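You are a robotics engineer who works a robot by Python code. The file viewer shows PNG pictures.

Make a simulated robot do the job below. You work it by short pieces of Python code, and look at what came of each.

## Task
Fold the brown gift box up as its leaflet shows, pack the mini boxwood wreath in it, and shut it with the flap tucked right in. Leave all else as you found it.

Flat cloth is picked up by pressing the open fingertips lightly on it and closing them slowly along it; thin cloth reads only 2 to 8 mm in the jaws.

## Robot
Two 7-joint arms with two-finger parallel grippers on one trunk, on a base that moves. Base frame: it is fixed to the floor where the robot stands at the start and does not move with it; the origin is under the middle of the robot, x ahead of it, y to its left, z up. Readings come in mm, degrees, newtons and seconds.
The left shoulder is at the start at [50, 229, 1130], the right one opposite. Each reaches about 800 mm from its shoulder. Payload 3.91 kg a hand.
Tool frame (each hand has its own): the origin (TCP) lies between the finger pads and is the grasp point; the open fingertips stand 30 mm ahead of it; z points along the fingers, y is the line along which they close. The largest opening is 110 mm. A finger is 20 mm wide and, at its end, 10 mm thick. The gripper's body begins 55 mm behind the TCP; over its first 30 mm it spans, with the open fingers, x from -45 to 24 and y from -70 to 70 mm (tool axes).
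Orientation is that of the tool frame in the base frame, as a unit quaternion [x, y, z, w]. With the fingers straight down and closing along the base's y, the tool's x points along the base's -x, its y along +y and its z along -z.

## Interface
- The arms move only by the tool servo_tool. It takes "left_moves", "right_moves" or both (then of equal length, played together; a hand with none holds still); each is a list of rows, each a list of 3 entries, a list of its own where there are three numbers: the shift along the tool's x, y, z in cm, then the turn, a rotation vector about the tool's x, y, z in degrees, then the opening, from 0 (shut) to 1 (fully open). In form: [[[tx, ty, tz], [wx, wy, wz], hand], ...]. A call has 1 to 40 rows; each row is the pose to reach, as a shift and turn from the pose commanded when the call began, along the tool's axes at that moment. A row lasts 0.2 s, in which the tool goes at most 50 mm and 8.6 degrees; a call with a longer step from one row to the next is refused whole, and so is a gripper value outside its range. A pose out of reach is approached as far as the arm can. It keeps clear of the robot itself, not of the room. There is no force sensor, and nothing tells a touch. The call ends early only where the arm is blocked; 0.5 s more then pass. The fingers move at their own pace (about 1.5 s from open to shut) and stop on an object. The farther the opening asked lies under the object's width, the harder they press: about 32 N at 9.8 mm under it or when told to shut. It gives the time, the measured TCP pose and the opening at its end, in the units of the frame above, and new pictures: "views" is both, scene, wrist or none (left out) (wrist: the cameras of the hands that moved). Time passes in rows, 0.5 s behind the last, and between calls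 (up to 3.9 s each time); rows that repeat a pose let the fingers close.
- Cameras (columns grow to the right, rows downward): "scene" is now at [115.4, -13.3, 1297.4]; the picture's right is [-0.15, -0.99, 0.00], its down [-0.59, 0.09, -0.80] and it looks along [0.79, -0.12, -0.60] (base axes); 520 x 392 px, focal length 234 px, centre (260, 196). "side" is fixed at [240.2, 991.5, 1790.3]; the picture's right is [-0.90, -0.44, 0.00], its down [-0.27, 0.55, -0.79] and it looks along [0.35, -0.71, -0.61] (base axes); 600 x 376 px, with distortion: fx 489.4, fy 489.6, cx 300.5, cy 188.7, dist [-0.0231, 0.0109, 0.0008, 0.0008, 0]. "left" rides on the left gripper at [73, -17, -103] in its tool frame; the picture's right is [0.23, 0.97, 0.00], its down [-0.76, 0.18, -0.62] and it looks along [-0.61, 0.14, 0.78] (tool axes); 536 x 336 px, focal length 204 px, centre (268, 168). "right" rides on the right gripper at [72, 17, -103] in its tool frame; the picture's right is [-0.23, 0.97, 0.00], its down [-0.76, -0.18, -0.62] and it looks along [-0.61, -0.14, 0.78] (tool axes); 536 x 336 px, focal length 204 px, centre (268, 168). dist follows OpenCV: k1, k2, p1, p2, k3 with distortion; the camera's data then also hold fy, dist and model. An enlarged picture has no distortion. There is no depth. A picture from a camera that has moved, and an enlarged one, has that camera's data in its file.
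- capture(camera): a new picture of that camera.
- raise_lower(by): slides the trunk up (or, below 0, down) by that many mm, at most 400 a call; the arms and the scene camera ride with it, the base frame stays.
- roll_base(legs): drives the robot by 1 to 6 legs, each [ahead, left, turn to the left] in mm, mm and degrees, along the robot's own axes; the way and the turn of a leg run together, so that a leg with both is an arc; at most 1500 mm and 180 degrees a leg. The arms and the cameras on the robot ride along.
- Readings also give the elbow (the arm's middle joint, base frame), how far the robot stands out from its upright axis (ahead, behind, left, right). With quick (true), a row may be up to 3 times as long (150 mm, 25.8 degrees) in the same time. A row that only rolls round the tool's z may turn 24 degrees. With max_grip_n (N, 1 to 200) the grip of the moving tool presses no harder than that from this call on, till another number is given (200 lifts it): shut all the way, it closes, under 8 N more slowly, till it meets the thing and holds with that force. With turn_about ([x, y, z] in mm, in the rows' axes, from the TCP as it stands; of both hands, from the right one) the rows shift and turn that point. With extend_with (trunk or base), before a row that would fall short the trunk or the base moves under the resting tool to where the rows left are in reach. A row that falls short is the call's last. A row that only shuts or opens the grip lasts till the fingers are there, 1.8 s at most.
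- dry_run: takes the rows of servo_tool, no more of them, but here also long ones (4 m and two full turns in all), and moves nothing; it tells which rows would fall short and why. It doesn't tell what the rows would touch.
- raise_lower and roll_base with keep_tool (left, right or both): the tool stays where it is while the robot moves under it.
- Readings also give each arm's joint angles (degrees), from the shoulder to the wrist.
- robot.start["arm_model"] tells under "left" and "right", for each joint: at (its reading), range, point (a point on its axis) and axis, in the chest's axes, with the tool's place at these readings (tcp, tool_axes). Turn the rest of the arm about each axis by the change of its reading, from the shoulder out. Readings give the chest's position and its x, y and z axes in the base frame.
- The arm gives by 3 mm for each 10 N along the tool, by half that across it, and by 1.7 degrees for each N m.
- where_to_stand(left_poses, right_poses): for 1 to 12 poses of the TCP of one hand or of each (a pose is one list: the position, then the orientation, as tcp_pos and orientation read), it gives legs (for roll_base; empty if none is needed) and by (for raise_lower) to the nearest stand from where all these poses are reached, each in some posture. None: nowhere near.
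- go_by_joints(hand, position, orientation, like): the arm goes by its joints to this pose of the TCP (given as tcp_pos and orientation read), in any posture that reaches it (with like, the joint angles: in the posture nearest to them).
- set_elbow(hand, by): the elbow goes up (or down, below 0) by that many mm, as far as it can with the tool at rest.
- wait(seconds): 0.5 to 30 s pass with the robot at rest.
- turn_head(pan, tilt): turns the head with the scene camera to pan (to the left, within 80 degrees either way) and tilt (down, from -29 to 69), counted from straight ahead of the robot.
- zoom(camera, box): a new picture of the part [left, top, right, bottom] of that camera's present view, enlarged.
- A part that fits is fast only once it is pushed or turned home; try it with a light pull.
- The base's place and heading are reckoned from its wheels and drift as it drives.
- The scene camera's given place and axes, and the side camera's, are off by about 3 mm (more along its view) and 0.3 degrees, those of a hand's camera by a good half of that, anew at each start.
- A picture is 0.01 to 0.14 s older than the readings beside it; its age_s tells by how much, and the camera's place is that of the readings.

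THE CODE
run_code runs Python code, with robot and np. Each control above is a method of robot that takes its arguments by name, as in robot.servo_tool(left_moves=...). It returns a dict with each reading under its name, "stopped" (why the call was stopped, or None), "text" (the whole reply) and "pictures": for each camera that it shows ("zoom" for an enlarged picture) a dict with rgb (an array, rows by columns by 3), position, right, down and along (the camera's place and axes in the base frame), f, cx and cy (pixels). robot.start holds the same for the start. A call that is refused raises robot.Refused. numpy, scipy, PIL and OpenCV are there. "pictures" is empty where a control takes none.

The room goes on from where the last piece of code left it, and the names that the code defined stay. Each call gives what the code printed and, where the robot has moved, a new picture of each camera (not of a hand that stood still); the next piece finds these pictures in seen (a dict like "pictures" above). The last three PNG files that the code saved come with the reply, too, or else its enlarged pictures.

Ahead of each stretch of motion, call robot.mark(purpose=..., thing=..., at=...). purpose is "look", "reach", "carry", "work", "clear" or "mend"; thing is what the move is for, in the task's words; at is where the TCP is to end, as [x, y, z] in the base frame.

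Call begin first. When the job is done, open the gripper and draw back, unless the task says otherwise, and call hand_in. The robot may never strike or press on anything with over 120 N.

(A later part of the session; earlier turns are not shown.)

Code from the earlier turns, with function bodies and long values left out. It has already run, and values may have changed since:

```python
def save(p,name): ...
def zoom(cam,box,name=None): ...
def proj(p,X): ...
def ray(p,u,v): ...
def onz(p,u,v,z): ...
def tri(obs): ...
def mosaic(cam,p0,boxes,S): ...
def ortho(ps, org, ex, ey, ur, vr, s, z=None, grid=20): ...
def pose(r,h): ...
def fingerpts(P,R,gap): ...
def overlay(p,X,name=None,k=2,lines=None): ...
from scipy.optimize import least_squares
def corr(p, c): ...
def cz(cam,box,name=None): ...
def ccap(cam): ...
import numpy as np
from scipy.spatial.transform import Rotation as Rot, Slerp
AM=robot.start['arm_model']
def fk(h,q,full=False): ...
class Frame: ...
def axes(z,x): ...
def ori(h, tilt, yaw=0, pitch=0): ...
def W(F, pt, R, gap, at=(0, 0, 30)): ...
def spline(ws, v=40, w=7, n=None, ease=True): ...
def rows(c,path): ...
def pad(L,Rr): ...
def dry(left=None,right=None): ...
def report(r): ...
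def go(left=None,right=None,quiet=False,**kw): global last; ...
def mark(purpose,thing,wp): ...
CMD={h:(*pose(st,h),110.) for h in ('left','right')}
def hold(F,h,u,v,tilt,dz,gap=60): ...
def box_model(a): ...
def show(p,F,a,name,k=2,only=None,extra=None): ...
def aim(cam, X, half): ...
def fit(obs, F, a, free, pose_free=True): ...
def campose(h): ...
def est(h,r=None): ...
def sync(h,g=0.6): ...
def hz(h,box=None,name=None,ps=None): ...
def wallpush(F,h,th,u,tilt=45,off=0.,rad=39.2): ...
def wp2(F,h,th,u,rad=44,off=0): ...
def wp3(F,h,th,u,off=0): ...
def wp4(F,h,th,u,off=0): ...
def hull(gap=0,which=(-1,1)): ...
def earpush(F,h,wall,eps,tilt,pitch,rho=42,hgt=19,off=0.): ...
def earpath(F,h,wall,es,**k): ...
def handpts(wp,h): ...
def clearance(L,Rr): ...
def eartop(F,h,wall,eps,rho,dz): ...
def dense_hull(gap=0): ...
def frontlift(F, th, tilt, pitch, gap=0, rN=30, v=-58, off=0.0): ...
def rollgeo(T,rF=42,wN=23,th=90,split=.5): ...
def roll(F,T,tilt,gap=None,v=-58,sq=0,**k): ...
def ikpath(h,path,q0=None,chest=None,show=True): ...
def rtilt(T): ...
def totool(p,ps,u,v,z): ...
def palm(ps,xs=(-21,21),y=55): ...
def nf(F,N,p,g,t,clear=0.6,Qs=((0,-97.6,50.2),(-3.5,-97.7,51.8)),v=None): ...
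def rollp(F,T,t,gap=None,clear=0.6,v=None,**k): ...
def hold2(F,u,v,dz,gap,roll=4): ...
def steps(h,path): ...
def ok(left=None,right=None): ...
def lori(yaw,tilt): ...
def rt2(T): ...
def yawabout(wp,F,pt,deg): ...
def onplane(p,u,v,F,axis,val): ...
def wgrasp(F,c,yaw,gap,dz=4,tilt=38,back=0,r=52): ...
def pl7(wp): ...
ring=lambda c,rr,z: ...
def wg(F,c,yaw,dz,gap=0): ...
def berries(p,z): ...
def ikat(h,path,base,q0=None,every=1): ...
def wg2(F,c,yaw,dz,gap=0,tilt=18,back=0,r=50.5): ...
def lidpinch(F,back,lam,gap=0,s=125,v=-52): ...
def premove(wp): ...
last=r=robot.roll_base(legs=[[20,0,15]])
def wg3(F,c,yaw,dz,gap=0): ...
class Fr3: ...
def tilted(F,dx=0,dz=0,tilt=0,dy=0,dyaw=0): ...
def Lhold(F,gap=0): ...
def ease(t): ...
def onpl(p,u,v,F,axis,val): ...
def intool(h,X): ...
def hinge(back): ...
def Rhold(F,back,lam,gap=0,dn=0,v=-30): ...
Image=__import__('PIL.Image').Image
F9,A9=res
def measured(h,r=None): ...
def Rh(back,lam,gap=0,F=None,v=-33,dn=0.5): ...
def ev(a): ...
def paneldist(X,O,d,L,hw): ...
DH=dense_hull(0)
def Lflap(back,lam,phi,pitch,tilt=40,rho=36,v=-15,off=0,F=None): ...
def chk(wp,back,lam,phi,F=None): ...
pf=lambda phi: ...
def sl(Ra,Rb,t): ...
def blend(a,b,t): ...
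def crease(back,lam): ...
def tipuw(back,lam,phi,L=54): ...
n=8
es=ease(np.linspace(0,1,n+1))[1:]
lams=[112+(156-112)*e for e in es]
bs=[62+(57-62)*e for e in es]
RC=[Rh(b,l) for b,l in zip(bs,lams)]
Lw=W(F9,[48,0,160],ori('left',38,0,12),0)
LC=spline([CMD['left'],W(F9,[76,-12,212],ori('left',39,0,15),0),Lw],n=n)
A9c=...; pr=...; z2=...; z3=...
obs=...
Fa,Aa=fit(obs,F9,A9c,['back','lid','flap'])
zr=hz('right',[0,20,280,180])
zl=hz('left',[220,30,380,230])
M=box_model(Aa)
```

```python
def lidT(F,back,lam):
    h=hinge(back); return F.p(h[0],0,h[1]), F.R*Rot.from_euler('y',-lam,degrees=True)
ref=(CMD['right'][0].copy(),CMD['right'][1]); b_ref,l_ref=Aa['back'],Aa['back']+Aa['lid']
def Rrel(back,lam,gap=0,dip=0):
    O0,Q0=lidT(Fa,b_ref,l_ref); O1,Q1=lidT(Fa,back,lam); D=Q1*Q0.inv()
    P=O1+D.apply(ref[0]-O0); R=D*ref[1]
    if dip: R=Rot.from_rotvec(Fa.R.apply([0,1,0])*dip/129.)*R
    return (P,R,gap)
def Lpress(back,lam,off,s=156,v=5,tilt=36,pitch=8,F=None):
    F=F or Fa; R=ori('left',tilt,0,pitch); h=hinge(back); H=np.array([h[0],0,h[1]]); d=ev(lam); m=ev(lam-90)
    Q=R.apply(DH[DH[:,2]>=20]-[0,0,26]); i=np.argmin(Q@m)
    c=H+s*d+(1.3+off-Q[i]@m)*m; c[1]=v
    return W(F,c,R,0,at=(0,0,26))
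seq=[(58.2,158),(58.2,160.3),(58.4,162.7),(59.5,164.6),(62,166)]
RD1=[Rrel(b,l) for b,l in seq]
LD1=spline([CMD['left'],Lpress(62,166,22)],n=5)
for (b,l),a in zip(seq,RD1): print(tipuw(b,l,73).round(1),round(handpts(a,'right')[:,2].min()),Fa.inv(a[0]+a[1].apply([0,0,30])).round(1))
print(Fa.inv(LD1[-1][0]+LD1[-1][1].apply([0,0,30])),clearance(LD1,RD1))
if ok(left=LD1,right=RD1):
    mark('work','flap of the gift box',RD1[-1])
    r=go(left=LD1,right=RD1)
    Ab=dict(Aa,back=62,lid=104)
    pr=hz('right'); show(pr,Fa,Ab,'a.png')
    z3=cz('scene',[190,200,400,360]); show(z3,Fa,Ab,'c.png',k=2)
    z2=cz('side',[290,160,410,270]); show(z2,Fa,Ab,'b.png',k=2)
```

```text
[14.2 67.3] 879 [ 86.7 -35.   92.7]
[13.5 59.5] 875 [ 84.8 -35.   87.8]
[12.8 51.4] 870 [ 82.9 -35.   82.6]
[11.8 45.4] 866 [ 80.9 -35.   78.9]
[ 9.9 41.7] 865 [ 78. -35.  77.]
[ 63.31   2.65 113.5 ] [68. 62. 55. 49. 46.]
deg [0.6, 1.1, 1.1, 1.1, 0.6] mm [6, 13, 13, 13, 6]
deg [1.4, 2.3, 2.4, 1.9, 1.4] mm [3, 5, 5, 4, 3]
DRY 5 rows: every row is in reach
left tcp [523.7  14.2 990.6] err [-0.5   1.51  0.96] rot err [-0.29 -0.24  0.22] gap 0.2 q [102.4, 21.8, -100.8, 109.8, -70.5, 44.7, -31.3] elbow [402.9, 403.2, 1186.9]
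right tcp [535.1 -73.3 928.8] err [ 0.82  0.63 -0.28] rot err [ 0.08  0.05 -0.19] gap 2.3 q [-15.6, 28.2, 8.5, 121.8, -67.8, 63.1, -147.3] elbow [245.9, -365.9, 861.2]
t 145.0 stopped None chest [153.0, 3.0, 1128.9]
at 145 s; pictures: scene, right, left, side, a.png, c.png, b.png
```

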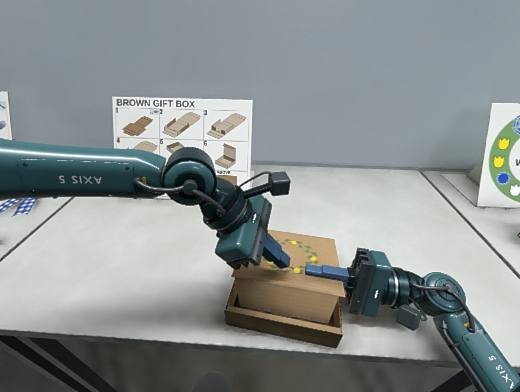

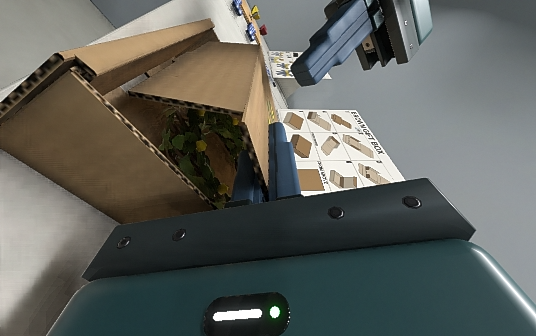

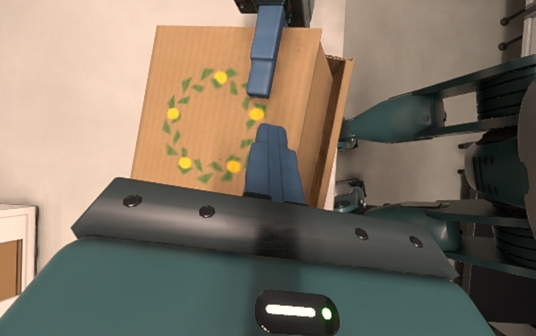

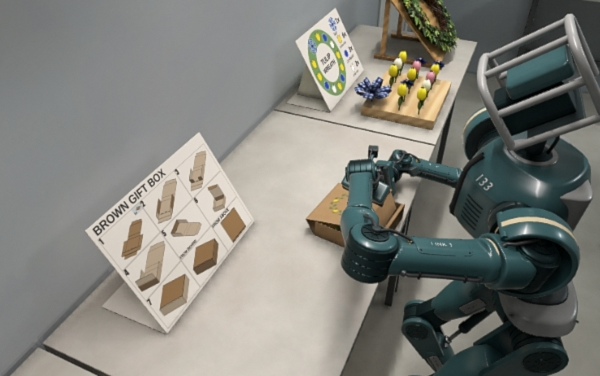

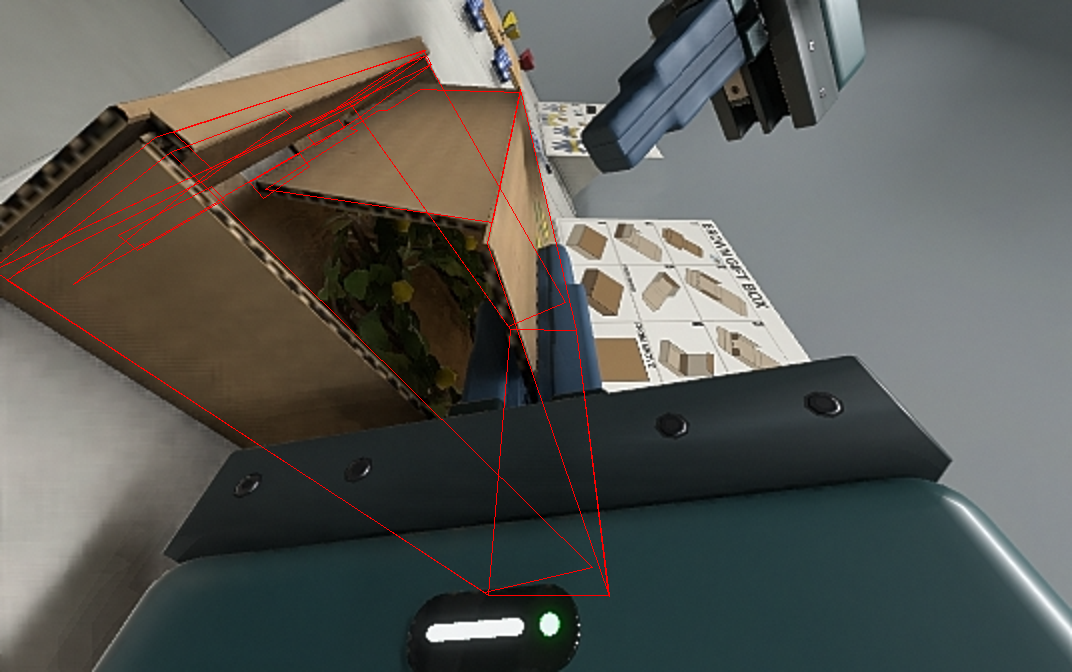

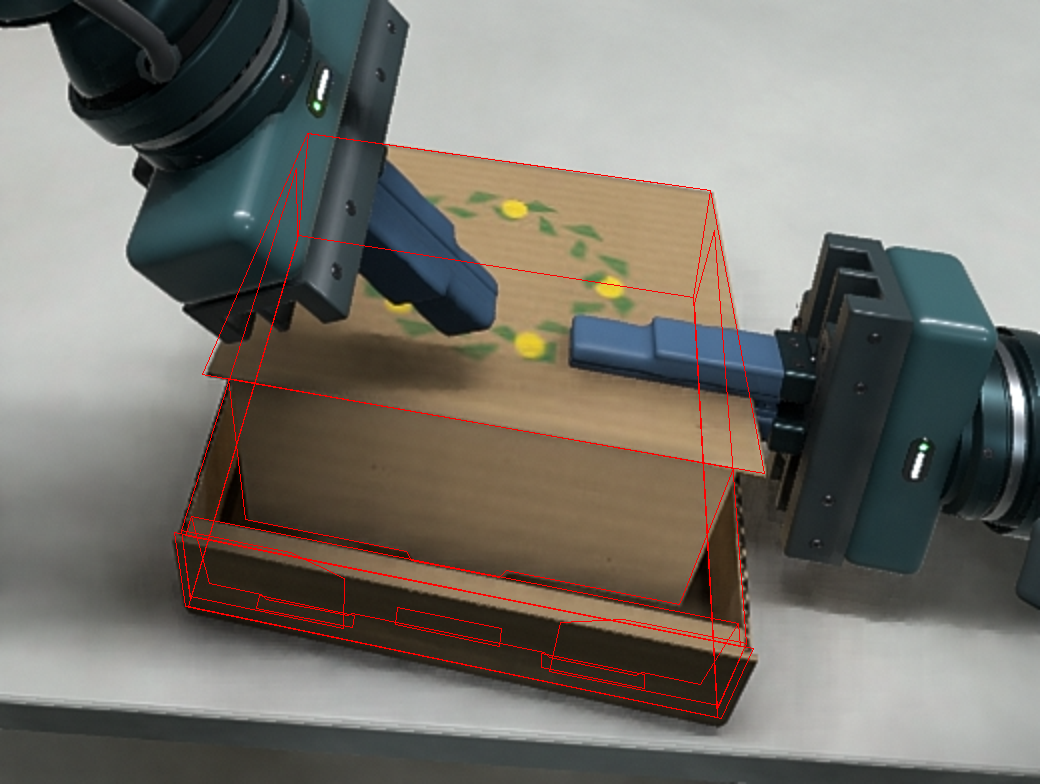

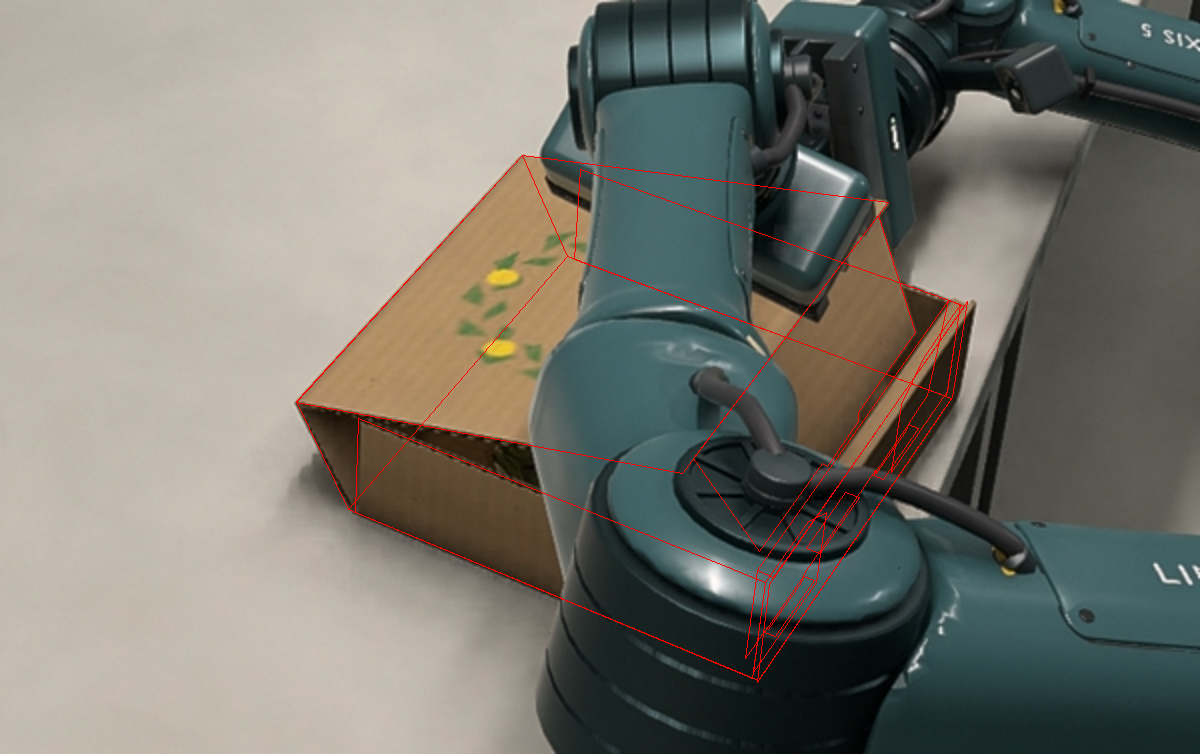

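```python
seq=[(66,166.9,0.3),(72,167.9,1),(79,168.8,1.5),(84.5,169.3,1.8),(87,169.5,1.8)]
RD2=[Rrel(b,l,dip=d) for b,l,d in seq]
LD2=[Lpress(b,l,o) for (b,l,d),o in zip(seq,[19,14,9,4.5,2])]
for (b,l,d),a in zip(seq,RD2):
    T=Fa.inv(a[0]+a[1].apply(DH)); print(round(handpts(a,'right')[:,2].min()),'finger low w',T[:,2].min().round(1))
print(Fa.inv(LD2[-1][0]+LD2[-1][1].apply([0,0,30])),clearance(LD2,RD2))
if ok(left=LD2,right=RD2):
    mark('work','lid of the gift box',RD2[-1])
    r=go(left=LD2,right=RD2)
    Ab=dict(Aa,back=87,lid=82.5,flap=97)
    pr=hz('right'); show(pr,Fa,Ab,'a.png')
    z3=cz('scene',[190,200,400,360]); show(z3,Fa,Ab,'c.png',k=2)
    z2=cz('side',[290,160,410,270]); show(z2,Fa,Ab,'b.png',k=2)
```

```text
864 finger low w 60.4
864 finger low w 60.3
864 finger low w 59.9
864 finger low w 59.6
863 finger low w 59.3
[33.35  2.65 90.95] [43. 40. 37. 35. 34.]
deg [0.0, 0.0, 0.0, 0.0, 0.0] mm [6, 9, 10, 8, 4]
deg [0.8, 0.7, 0.7, 0.4, 0.2] mm [4, 6, 7, 5, 2]
DRY 5 rows: every row is in reach
left tcp [494.3  16.6 967.3] err [-0.07  1.08  0.22] rot err [-0.32 -0.22  0.3 ] gap 0.2 q [102.3, 23.4, -104.4, 116.7, -77.1, 40.0, -24.9] elbow [395.0, 409.8, 1186.9]
right tcp [512.8 -70.2 927.3] err [ 2.29  1.47 -0.09] rot err [-0.03 -0.04 -0.16] gap 2.3 q [-20.5, 26.7, 9.5, 125.7, -68.7, 62.8, -150.8] elbow [219.3, -363.8, 863.7]
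t 146.3 stopped None chest [153.1, 3.0, 1128.9]
at 146 s; pictures: scene, right, left, side, a.png, c.png, b.png
```

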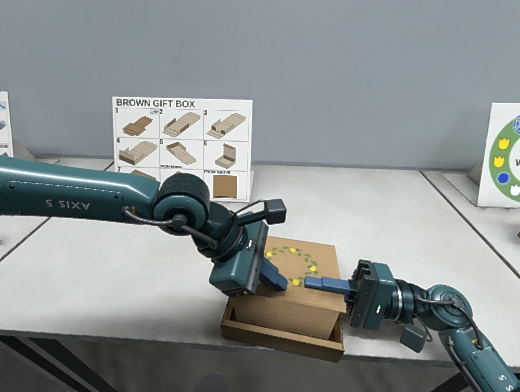

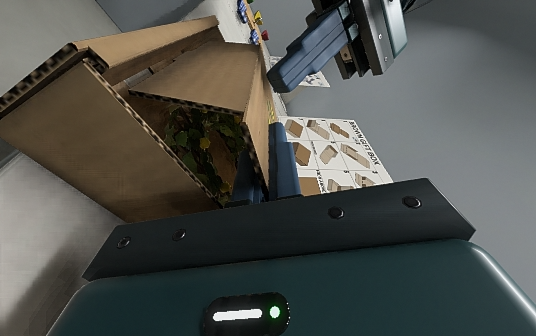

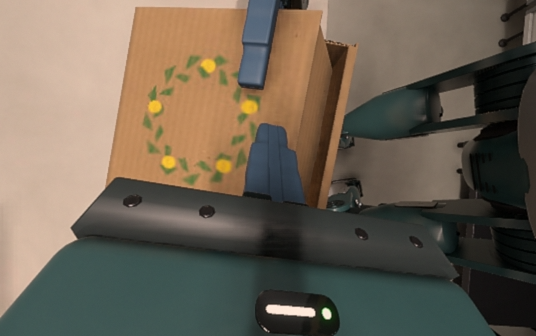

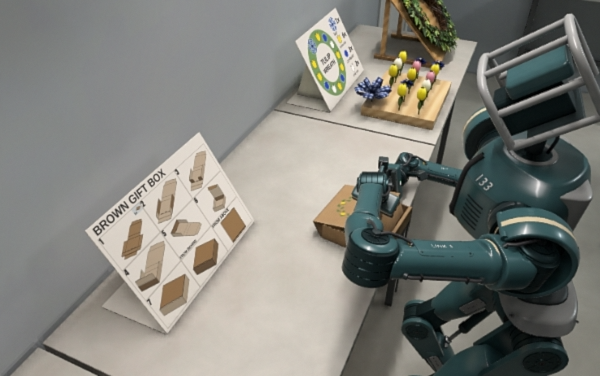

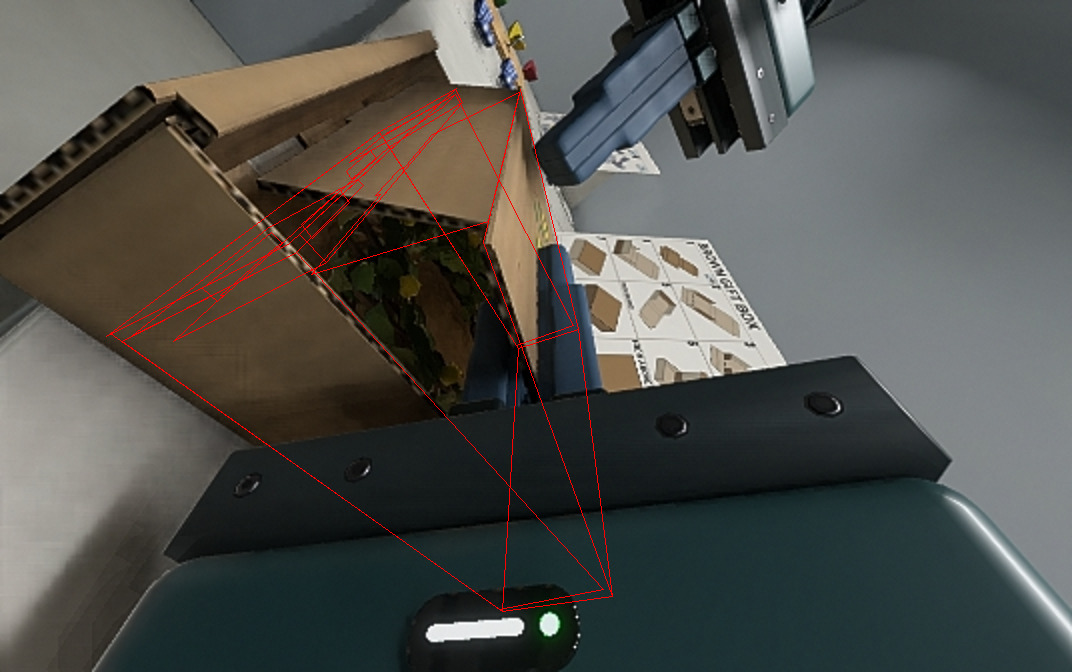

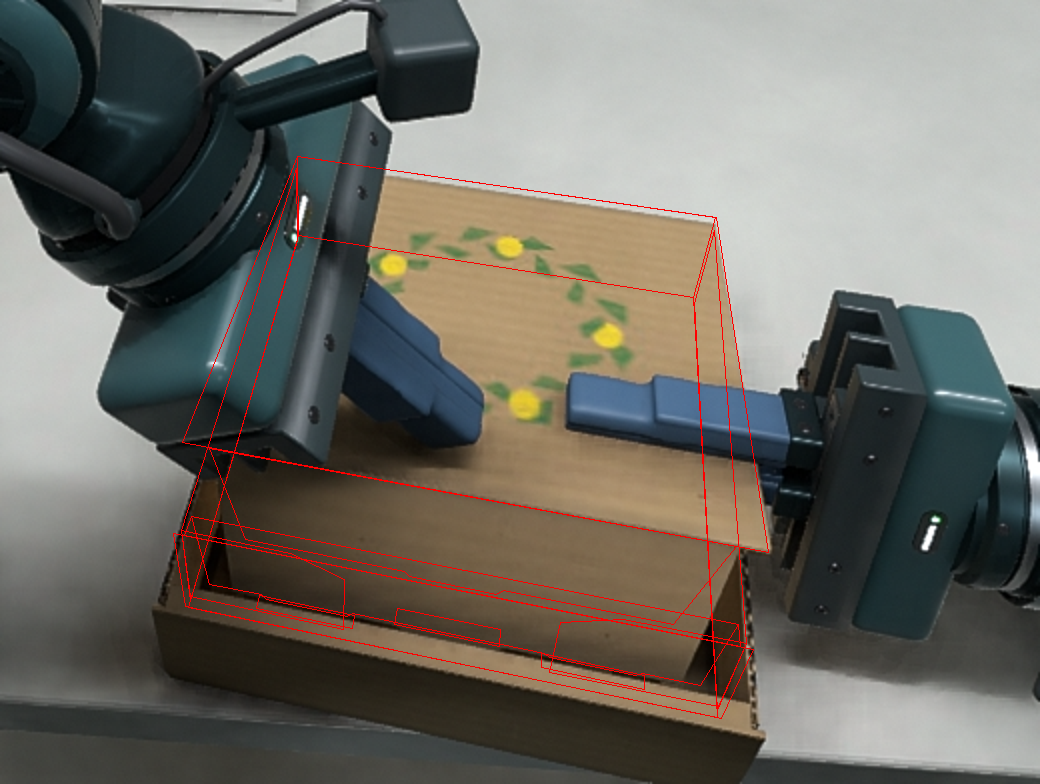

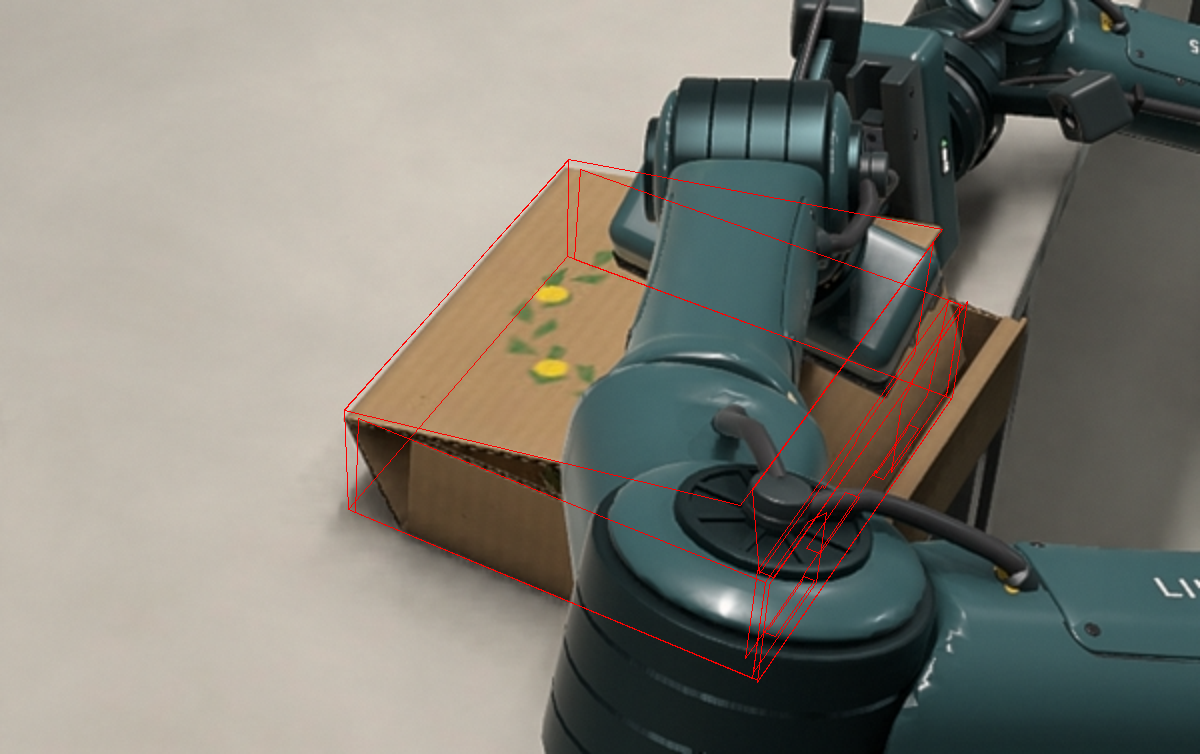

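```python
z3=cz('scene',[200,220,380,380]); Image.fromarray(z3['rgb']).resize((1040,784),Image.BICUBIC).save('a.png')
z2=cz('side',[305,175,425,275]); Image.fromarray(z2['rgb']).resize((1200,752),Image.BICUBIC).save('b.png')
z4=cz('side',[305,205,365,250]); Image.fromarray(z4['rgb']).resize((1200,752),Image.BICUBIC).save('c.png')
```

```text
at 146 s; pictures: a.png, b.png, c.png
```

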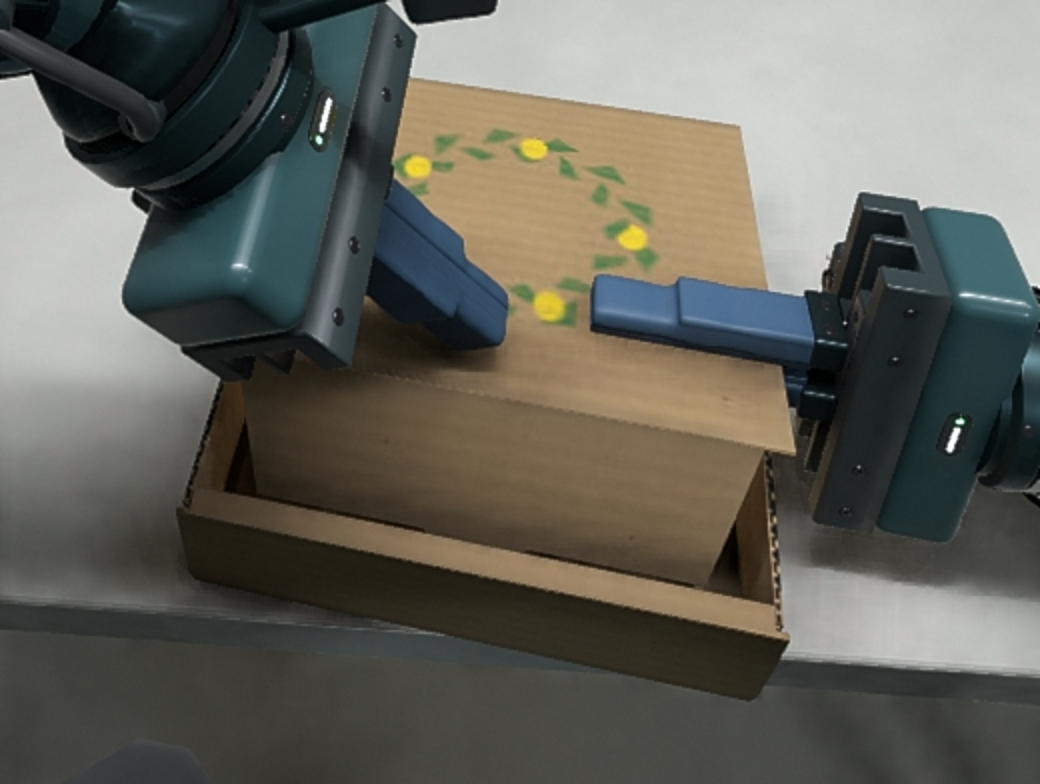

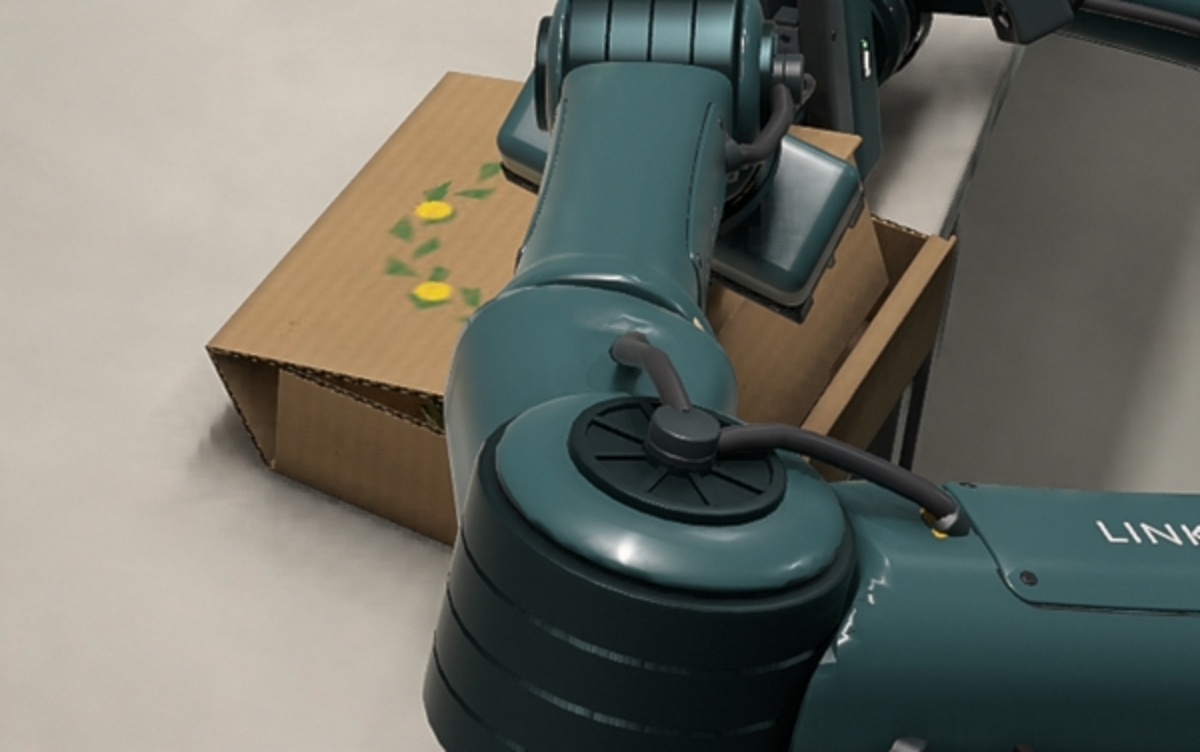

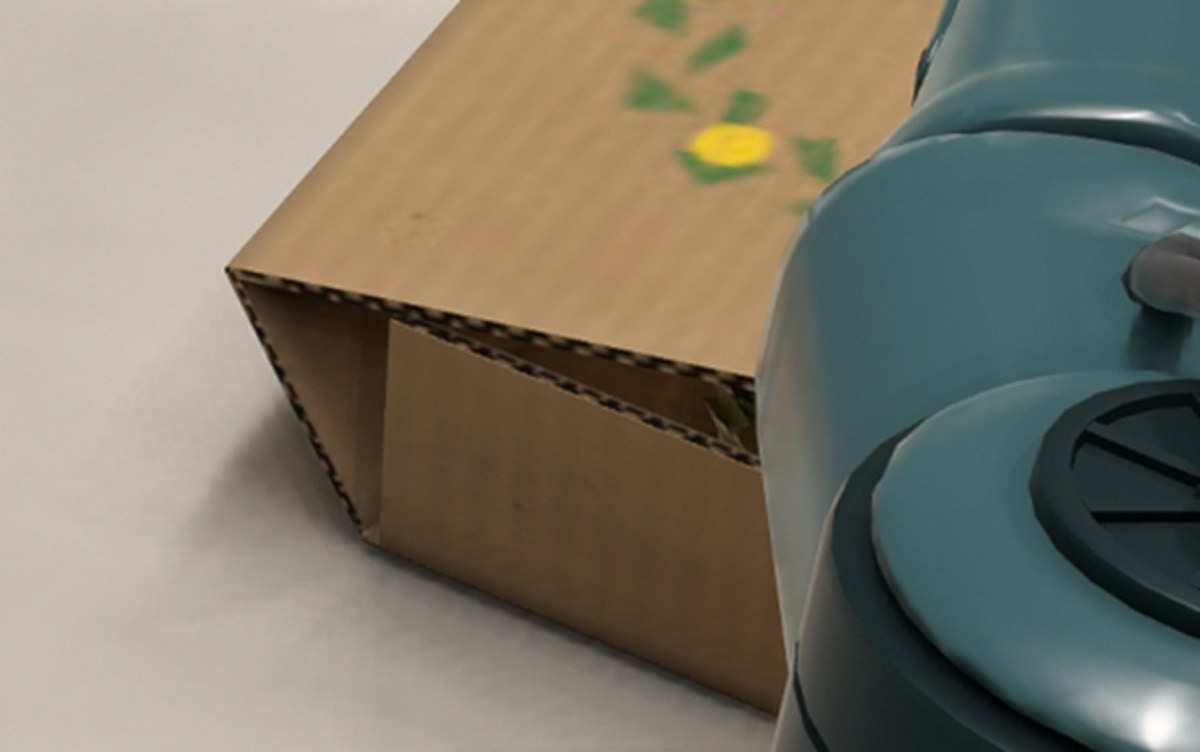

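```python
def fit3(obs,F,A,free,dof=(0,1,2,3,4,5)):
    def mk(x):
        d=np.zeros(6); d[list(dof)]=x[:len(dof)]
        G=Fr3(F.O+d[:3],F.R*Rot.from_rotvec(np.radians(d[3:]))); B=dict(A); B.update({k:x[len(dof)+i] for i,k in enumerate(free)}); return G,B,d
    def rs(x):
        G,B,_=mk(x); M=box_model(B); o=[]
        for p,part,i,u,v in obs:
            X=G.p(np.array(M[part][i],float)); q=np.ravel(proj(p,X[None]))[:2]; dist=(X-np.array(p['position']))@np.array(p['along'])
            o+=list((q-[u,v])*dist/p['f'])
        return np.array(o)
    s=least_squares(rs,np.r_[np.zeros(len(dof)),[A[k] for k in free]],loss='soft_l1',f_scale=1.0)
    G,B,d=mk(s.x); print('O',G.O.round(1),'rpy',G.R.as_euler('xyz',degrees=True).round(2),{k:round(B[k],1) for k in free},'res',np.linalg.norm(s.fun.reshape(-1,2),axis=1).round(1))
    return G,B
obs=[(z3,'front',2,179/2,510/2),(z3,'front',1,788/2,638/2),(z3,'front',3,194/2,575/2),(z3,'front',0,757/2,697/2),(z3,'back',1,740/2,127/2),(z3,'lid',1,795/2,453/2),(z3,'flap',1,708/2,584/2),
 (z2,'back',1,447/2,73/2),(z2,'lid',1,860/2,138/2),(z2,'front',1,955/2,238/2),
 (z4,'back',2,230/2,272/2),(z4,'base',2,367/2,540/2),(z4,'wallL',2,392/2,318/2),
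 (pr,'flap',1,260/2,186/2),(pr,'lid',1,487/2,249/2),(pr,'front',2,431/2,34/2),(pr,'front',1,148/2,92/2)]
Ab=dict(Aa,back=61,lid=107,flap=73)
Fb0=Frame(Fa.O+[-25,2,0],Fa.deg)
Fb,Ab2=fit(obs,Fb0,Ab,['back','lid','flap'])
Gb,Ab3=fit3(obs,Fb0,Ab,['back','lid','flap'])
show(pr,Gb,Ab3,'a.png'); show(z4,Gb,Ab3,'b.png'); show(z3,Gb,Ab3,'c.png')
print(np.round(box_model(Ab3)['flap'],1))
```

```text
fit O [437.93  -0.81 852.1 ] deg -5.45 {'back': np.float64(58.7), 'lid': np.float64(108.3), 'flap': np.float64(72.0)} res mm [0.77 0.71 1.45 2.02 1.79 0.87 0.37 2.54 0.27 0.34 1.02 0.43 0.81 0.24
 0.99 2.92 2.43]
O [437.8  -0.7 852.7] rpy [-0.15 -0.52 -5.25] {'back': np.float64(58.1), 'lid': np.float64(109.1), 'flap': np.float64(71.7)} res [0.5 0.7 1.9 1.5 0.5 0.6 0.4 1.5 0.4 0.3 0.3 0.7 1.5 0.2 0.5 1.6 2.1]
[[ 39.7 -87.   82.6]
 [ 13.4 -76.   38.9]
 [ 13.4 -17.5  38.9]
 [ 11.9 -15.5  36.3]
 [ 11.9  15.5  36.3]
 [ 13.4  17.5  38.9]
 [ 13.4  76.   38.9]
 [ 39.7  87.   82.6]
 [ 39.7 -87.   82.6]]
at 146 s; pictures: a.png, b.png, c.png
```

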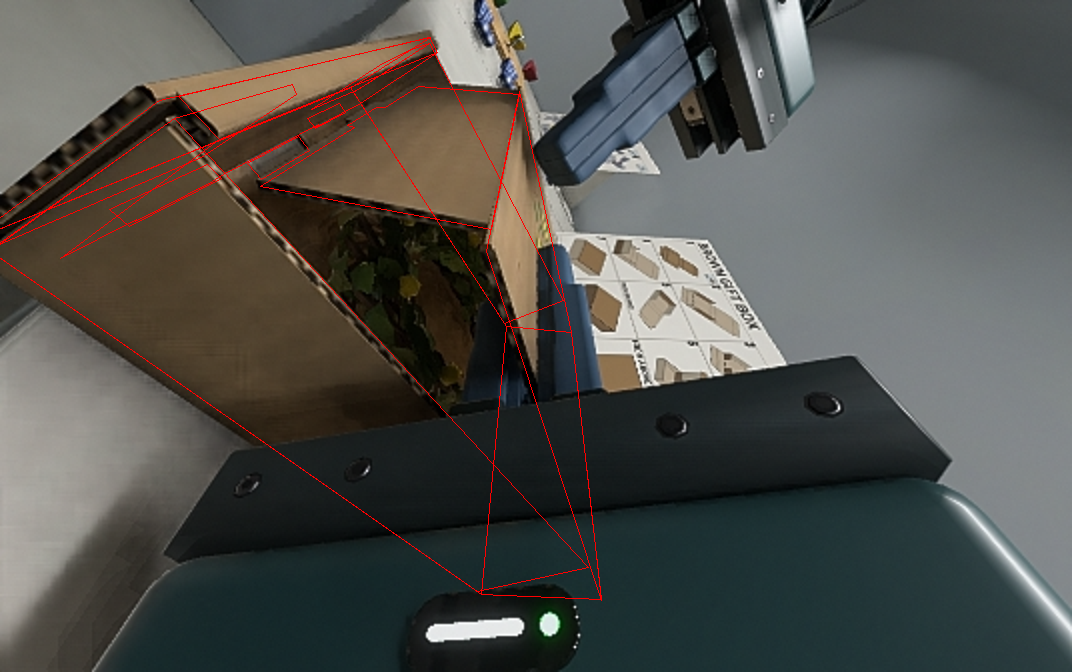

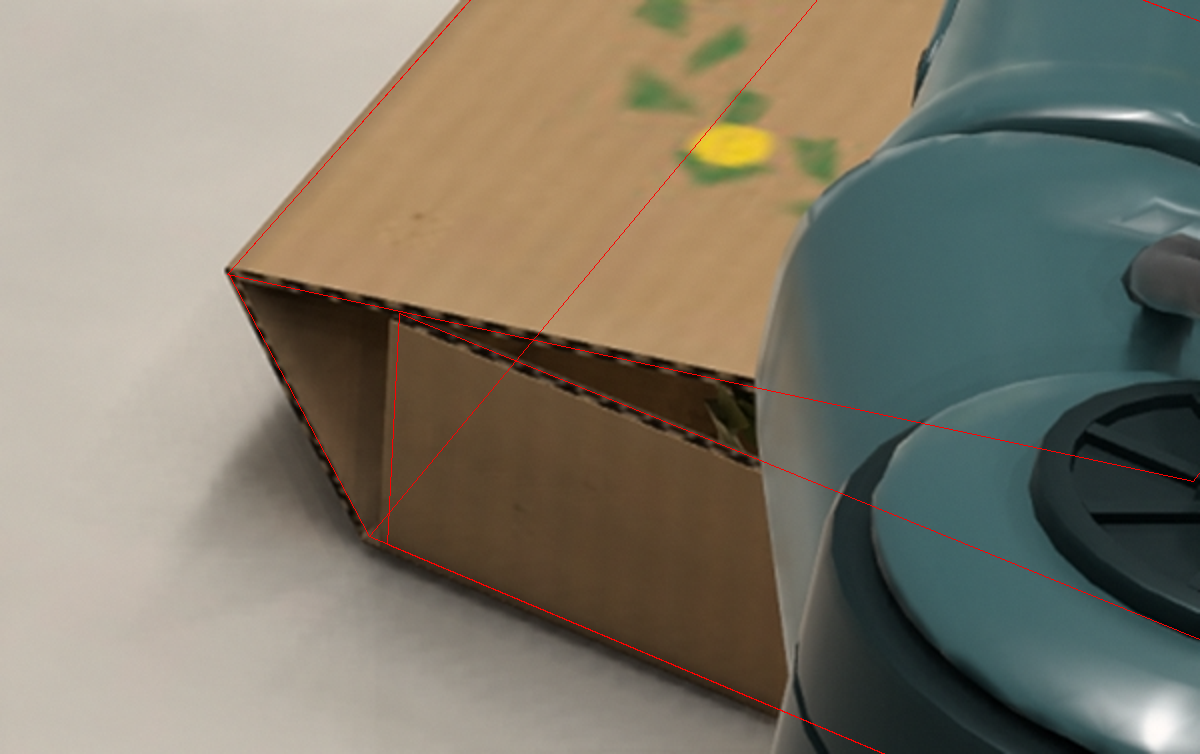

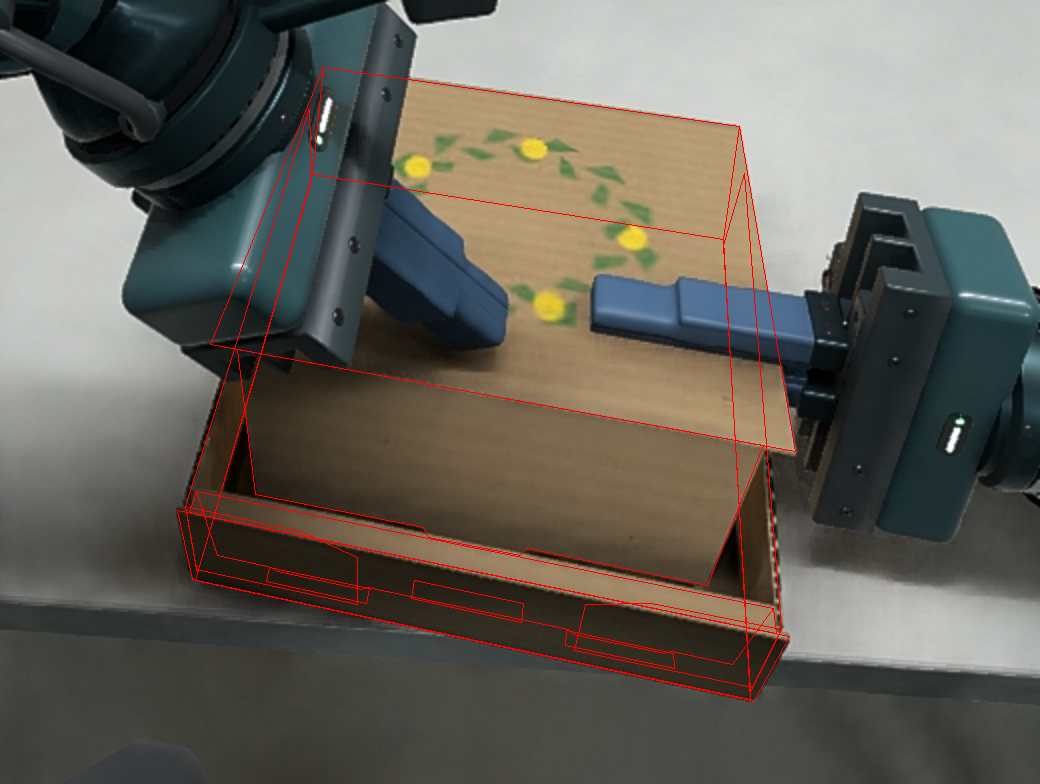

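```python
Fb=Frame(np.array([437.9,-0.8,852.1]),-5.4)
def fingers(wp,F):
    A=dense_hull(wp[2]); X=F.inv(wp[0]+wp[1].apply(A)); 
    a,b=X[A[:,1]>0],X[A[:,1]<0]
    return (a,b) if a[:,0].mean()<b[:,0].mean() else (b,a)   # near, far
def lid_h(X,G,A):
    Y=G.inv(X); h=hinge(A['back']); lam=A['back']+A['lid']; return (Y-[h[0],0,h[1]])@ev(lam-90)-1.25
def straddle(F,tilt,pitch,gap,unear,wfar,v=2):
    R=ori('left',tilt,0,pitch); wp=W(F,[0,0,0],R,gap); n,f=fingers(wp,F)
    i=np.argmax(n[:,0]); j=np.argmin(f[:,2])
    return W(F,[unear-n[i,0],v-f[j,1],wfar-f[j,2]],R,gap)
cur=CMD['left']; n_,f_=fingers((cur[0],cur[1],0.2),Fb); print('now above lid',lid_h(Fb.p(np.vstack([n_,f_])),Gb,Ab3).min())
for tilt,pitch,gap in [(36,33,66),(45,33,66),(45,30,70),(40,35,64)]:
    S=straddle(Fb,tilt,pitch,gap,-6.5,83); n_,f_=fingers(S,Fb)
    print(tilt,pitch,gap,'near contact',n_[np.argmax(n_[:,0])].round(1),'near low %.1f'%n_[:,2].min(),'far low',f_[np.argmin(f_[:,2])].round(1),'above lid %.1f'%lid_h(Fb.p(f_),Gb,Ab3).min(),clearance([S],[CMD['right']]))
    Se=(S[0]+Fb.R.apply([33,0,-31]),S[1],S[2])
    ikat('left',[blend(cur,S,0.5),S,Se],(151,2.7,14.5))
def Rback(F,uface,v,w,tau=57,gap=0):
    t=np.radians(tau); return W(F,[uface+9.5,v,w],axes([0,np.cos(t),-np.sin(t)],[-1,0,0]),gap)
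Rb=Rback(Fb,213,8,28); X=Fb.inv(handpts(Rb,'right')); m=(X[:,0]<212)&(X[:,1]>-100); print('lowest over box',X[m,2].min(), clearance([S],[Rb]))
Rx=(CMD['right'][0]+Fb.R.apply([0,-78,0]),CMD['right'][1],11)
ikat('right',[Rx,blend(Rx,Rb,0.33),blend(Rx,Rb,0.66),Rb],(151,2.7,14.5))
```

```text
now above lid 2.5945084372833236
36 33 66 near contact [-6.5  2.  47.1] near low 43.5 far low [48.9  2.  83. ] above lid 0.4 [33.]
0 [  99.   25. -105.  128. -108.   39.   -5.] err 0.0 elbow [ 390.  420. 1168.]
1 [  90.   26. -104.  137. -139.   47.   10.] err 0.0 elbow [ 389.  425. 1126.]
2 [  87.   25. -107.  129. -141.   42.    6.] err 0.0 elbow [ 393.  419. 1110.]
45 33 66 near contact [-6.5  2.  47.1] near low 43.4 far low [48.9  2.  83. ] above lid 0.4 [36.]
0 [  97.   28. -105.  127. -106.   33.  -11.] err 0.0 elbow [ 383.  431. 1160.]
1 [  85.   33. -104.  136. -138.   35.    0.] err 0.0 elbow [ 365.  452. 1103.]
2 [  83.   30. -107.  127. -138.   29.   -4.] err 0.0 elbow [ 373.  442. 1092.]
45 30 70 near contact [-6.5  2.  48. ] near low 44.8 far low [54.1  2.  83. ] above lid 1.5 [32.]
0 [  98.   27. -106.  126. -102.   33.  -13.] err 0.0 elbow [ 384.  429. 1165.]
1 [  88.   32. -105.  134. -132.   33.   -2.] err 0.0 elbow [ 368.  449. 1114.]
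2 [  86.   30. -107.  125. -131.   28.   -6.] err 0.0 elbow [ 377.  438. 1103.]
40 35 64 near contact [-6.5  2.  46.3] near low 42.5 far low [45.9  2.  83. ] above lid -0.3 [37.]
0 [  97.   27. -105.  128. -110.   37.   -6.] err 0.0 elbow [ 386.  426. 1161.]
1 [  87.   30. -104.  138. -143.   43.    6.] err 0.0 elbow [ 377.  439. 1108.]
2 [  84.   28. -107.  129. -145.   37.    3.] err 0.0 elbow [ 381.  432. 1094.]
lowest over box 64.0492204397774 [93.]
0 [ -27.   29.   24.  122.  -57.   74. -156.] err 0.0 elbow [ 192. -384.  883.]
1 [ -10.   36.   13.  122.  -79.   74. -140.] err 0.0 elbow [ 278. -392.  881.]
2 [  12.   34.   -2.  117. -100.   85. -127.] err 0.0 elbow [ 371. -356.  882.]
3 [  32.   26.  -17.  105. -119.  100. -124.] err 0.0 elbow [ 451. -290.  902.]
at 146 s; pictures: none, as the robot has not moved
```

```python
BASE=(151,2.7,14.5)
def ikz(h,wp,q0,ez=None,base=BASE):
    Rz=Rot.from_euler('z',-base[2],degrees=True); o=np.array([base[0],base[1],0]); Pt=Rz.apply(wp[0]-o)-[0,0,1129.7]; Rt=Rz*wp[1]; rg=np.array(AM[h]['range']); qp=np.array(q0,float)
    def el(x): return Rz.inv().apply(fk(h,x,True)[2][3])+o+[0,0,1129.7]
    def rs(x):
        P,R=fk(h,x); return np.concatenate([(P-Pt),np.degrees((R*Rt.inv()).as_rotvec())*3,(x-qp)*0.03,[0 if ez is None else 0.3*(el(x)[2]-ez)]])
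    s=least_squares(rs,np.clip(qp,rg[:,0]+2.01,rg[:,1]-2.01),bounds=(rg[:,0]+2,rg[:,1]-2),max_nfev=80)
    return s.x,el(s.x),np.linalg.norm(s.fun[:6])
q0=last['right_joint angles']
for ez in (864,920,960,1000,1040):
    q,e,er=ikz('right',CMD['right'],q0,ez); print('now',ez,q.round(),e.round(),round(er,1))
    for tau,v in ((57,8),(35,-25)):
        Rb=Rback(Fb,213,v,28,tau); qq=q; out=[]
        for a in [Rx,blend(Rx,Rb,0.25),blend(Rx,Rb,0.5),blend(Rx,Rb,0.75),Rb]:
            qq,e,er=ikz('right',a,qq); out.append(e.round().tolist())
        print('   tau',tau,qq.round(),out)
d=dry(right=[Rx]); print(d.keys(), d['text'])
```

```text
now 864 [ -20.   26.   10.  125.  -69.   64. -151.] [ 217. -363.  864.] 0.0
   tau 57 [  36.   34.  -26.  105. -112.   92. -121.] [[192.0, -381.0, 881.0], [257.0, -403.0, 889.0], [330.0, -401.0, 899.0], [401.0, -371.0, 909.0], [461.0, -324.0, 928.0]]
   tau 35 [  18.   39.  -10.  105.  -95.   76. -138.] [[192.0, -381.0, 881.0], [243.0, -394.0, 882.0], [296.0, -398.0, 888.0], [348.0, -388.0, 895.0], [396.0, -368.0, 904.0]]
now 920 [ -23.   45.    1.  125.  -53.   47. -162.] [ 248. -435.  920.] 0.0
   tau 57 [  41.   41.  -35.  105. -106.   84. -118.] [[205.0, -444.0, 937.0], [277.0, -467.0, 962.0], [347.0, -452.0, 962.0], [413.0, -408.0, 951.0], [471.0, -351.0, 958.0]]
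   tau 35 [  22.   50.  -22.  105.  -86.   64. -138.] [[205.0, -444.0, 937.0], [260.0, -457.0, 945.0], [314.0, -455.0, 952.0], [362.0, -436.0, 949.0], [407.0, -407.0, 946.0]]
now 960 [ -22.   54.   -4.  126.  -42.   40. -170.] [ 270. -461.  953.] 1.7
   tau 57 [  42.   42.  -37.  105. -105.   82. -117.] [[210.0, -455.0, 950.0], [283.0, -477.0, 979.0], [350.0, -459.0, 974.0], [415.0, -412.0, 959.0], [473.0, -355.0, 964.0]]
   tau 35 [  24.   51.  -25.  105.  -84.   62. -138.] [[210.0, -455.0, 950.0], [265.0, -467.0, 960.0], [319.0, -463.0, 965.0], [366.0, -442.0, 959.0], [410.0, -412.0, 954.0]]
now 1000 [ -22.   58.   -5.  127.  -40.   37. -170.] [ 281. -471.  969.] 7.6
   tau 57 [  42.   42.  -37.  105. -105.   82. -117.] [[210.0, -455.0, 950.0], [283.0, -477.0, 979.0], [350.0, -459.0, 974.0], [415.0, -412.0, 959.0], [473.0, -355.0, 964.0]]
   tau 35 [  24.   51.  -25.  105.  -84.   62. -138.] [[210.0, -455.0, 950.0], [265.0, -467.0, 960.0], [319.0, -463.0, 965.0], [366.0, -442.0, 959.0], [410.0, -412.0, 954.0]]
now 1040 [ -21.   62.   -6.  128.  -38.   34. -170.] [ 291. -479.  985.] 13.6
   tau 57 [  42.   42.  -37.  105. -105.   82. -117.] [[210.0, -455.0, 950.0], [283.0, -477.0, 979.0], [350.0, -459.0, 974.0], [415.0, -412.0, 959.0], [473.0, -355.0, 964.0]]
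   tau 35 [  24.   51.  -25.  105.  -84.   62. -138.] [[210.0, -455.0, 950.0], [265.0, -467.0, 960.0], [319.0, -463.0, 965.0], [366.0, -442.0, 959.0], [410.0, -412.0, 954.0]]
DRY 1 rows: every row is in reach
dict_keys(['stopped', 'text', 'every row is in reach', 'pictures']) every row is in reach
at 146 s; pictures: scene, side
```

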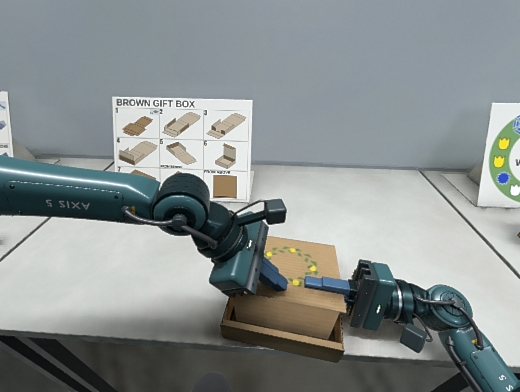

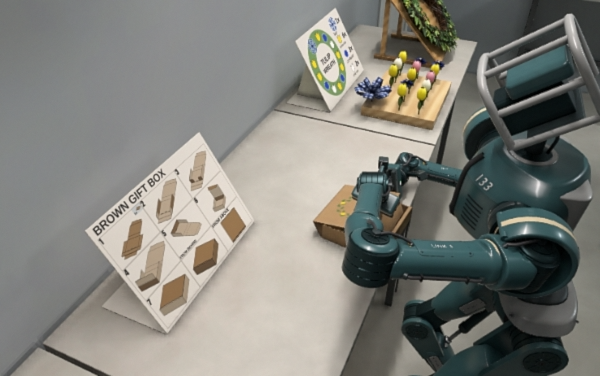

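```python
Mb={k:Fb.inv(Gb.p(np.array(v,float))) for k,v in box_model(Ab3).items()}
def seg2(P,a,b):
    d=b-a; t=np.clip(((P-a)@d)/(d@d),0,1); return np.linalg.norm(P-a-t[:,None]*d,axis=1)
prof=[(Mb['lid'][0][[0,2]],Mb['lid'][1][[0,2]]),(Mb['flap'][0][[0,2]],Mb['flap'][3][[0,2]]),(np.array([-2.4,0]),np.array([-2.4,53])),(np.array([-2.4,53]),np.array([4.8,53]))]
def profdist(X): return [round(float(seg2(X[:,[0,2]],a,b).min()-1.25),1) for a,b in prof]
def farat(F,tilt,pitch,gap,ufar,above,v=0):
    R=ori('left',tilt,0,pitch); wp=W(F,[0,0,0],R,gap); n,f=fingers(wp,F); j=np.argmin(f[:,2])
    wp=W(F,[ufar-f[j,0],v-f[j,1],80-f[j,2]],R,gap); h=lid_h(F.p(fingers(wp,F)[1]),Gb,Ab3).min()
    return (wp[0]+[0,0,(above-h)/np.cos(np.radians(12.5))],wp[1],gap)
n_,f_=fingers((cur[0],cur[1],0.2),Fb); print(f_[np.argmin(f_[:,2])])
spec=[(37,9,14,66,7),(38,10,28,66,9),(40,12,42,65,10),(42,14,56,63,10),(43,17,70,60,10),(44,22,70,57,9),(45,27,70,55,6),(45,31,70,54,3),(45,32,70,53.5,1.0)]
LS=[farat(Fb,*s) for s in spec]
gp=[0.2,0.2]+[s[2] for s in spec]
for i,a in enumerate(LS):
    n_,f_=fingers(a,Fb); nl,fl=fingers((a[0],a[1],gp[i]),Fb)
    print(n_[np.argmax(n_[:,0])].round(1),'near',profdist(n_),'far',profdist(f_)[0],'| lag near',profdist(nl),'far',profdist(fl)[0])
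print(clearance(LS,[CMD['right']]*len(LS))); print(ok(left=LS))
```

```text
[58.94 11.61 85.43]
[52.2 -0.  83.9] near [-0.7, 2.5, 53.9, 48.2] far 6.7 | lag near [1.8, 9.4, 60.1, 54.2] far 4.2
[38.4 -0.  83.3] near [-0.4, -1.0, 42.8, 38.0] far 8.7 | lag near [0.9, 3.1, 54.7, 49.1] far 3.4
[23.9 -0.  80.6] near [14.2, 10.2, 31.2, 27.9] far 9.7 | lag near [0.2, -0.1, 42.1, 37.4] far 4.0
[ 8.7 -0.  76.3] near [30.1, 21.1, 21.0, 20.4] far 9.7 | lag near [16.1, 11.1, 29.2, 26.0] far 3.5
[-6.9 -0.  70. ] near [46.8, 31.3, 16.3, 16.3] far 9.7 | lag near [32.8, 21.9, 18.1, 17.9] far 2.9
[-7.9 -0.  63.9] near [49.8, 29.0, 10.9, 10.9] far 8.7 | lag near [42.8, 24.8, 10.9, 10.9] far 4.8
[-7.4 -0.  55.7] near [52.9, 24.4, 4.4, 4.4] far 5.7 | lag near [52.9, 24.4, 4.4, 4.4] far 5.7
[-6.   0.  48.5] near [55.5, 19.6, 2.4, 4.1] far 2.7 | lag near [55.5, 19.6, 2.4, 4.1] far 2.7
[-5.9  0.  45.6] near [57.1, 18.0, 2.2, 5.6] far 0.7 | lag near [57.1, 18.0, 2.2, 5.6] far 0.7
[24. 25. 27. 29. 30. 32. 32. 32. 31.]
deg [1.4, 1.4, 2.8, 2.8, 3.2, 5.1, 5.1, 4.0, 1.0] mm [11, 7, 9, 10, 11, 6, 7, 6, 3]
DRY 9 rows: every row is in reach
True
at 146 s; pictures: scene, side
```

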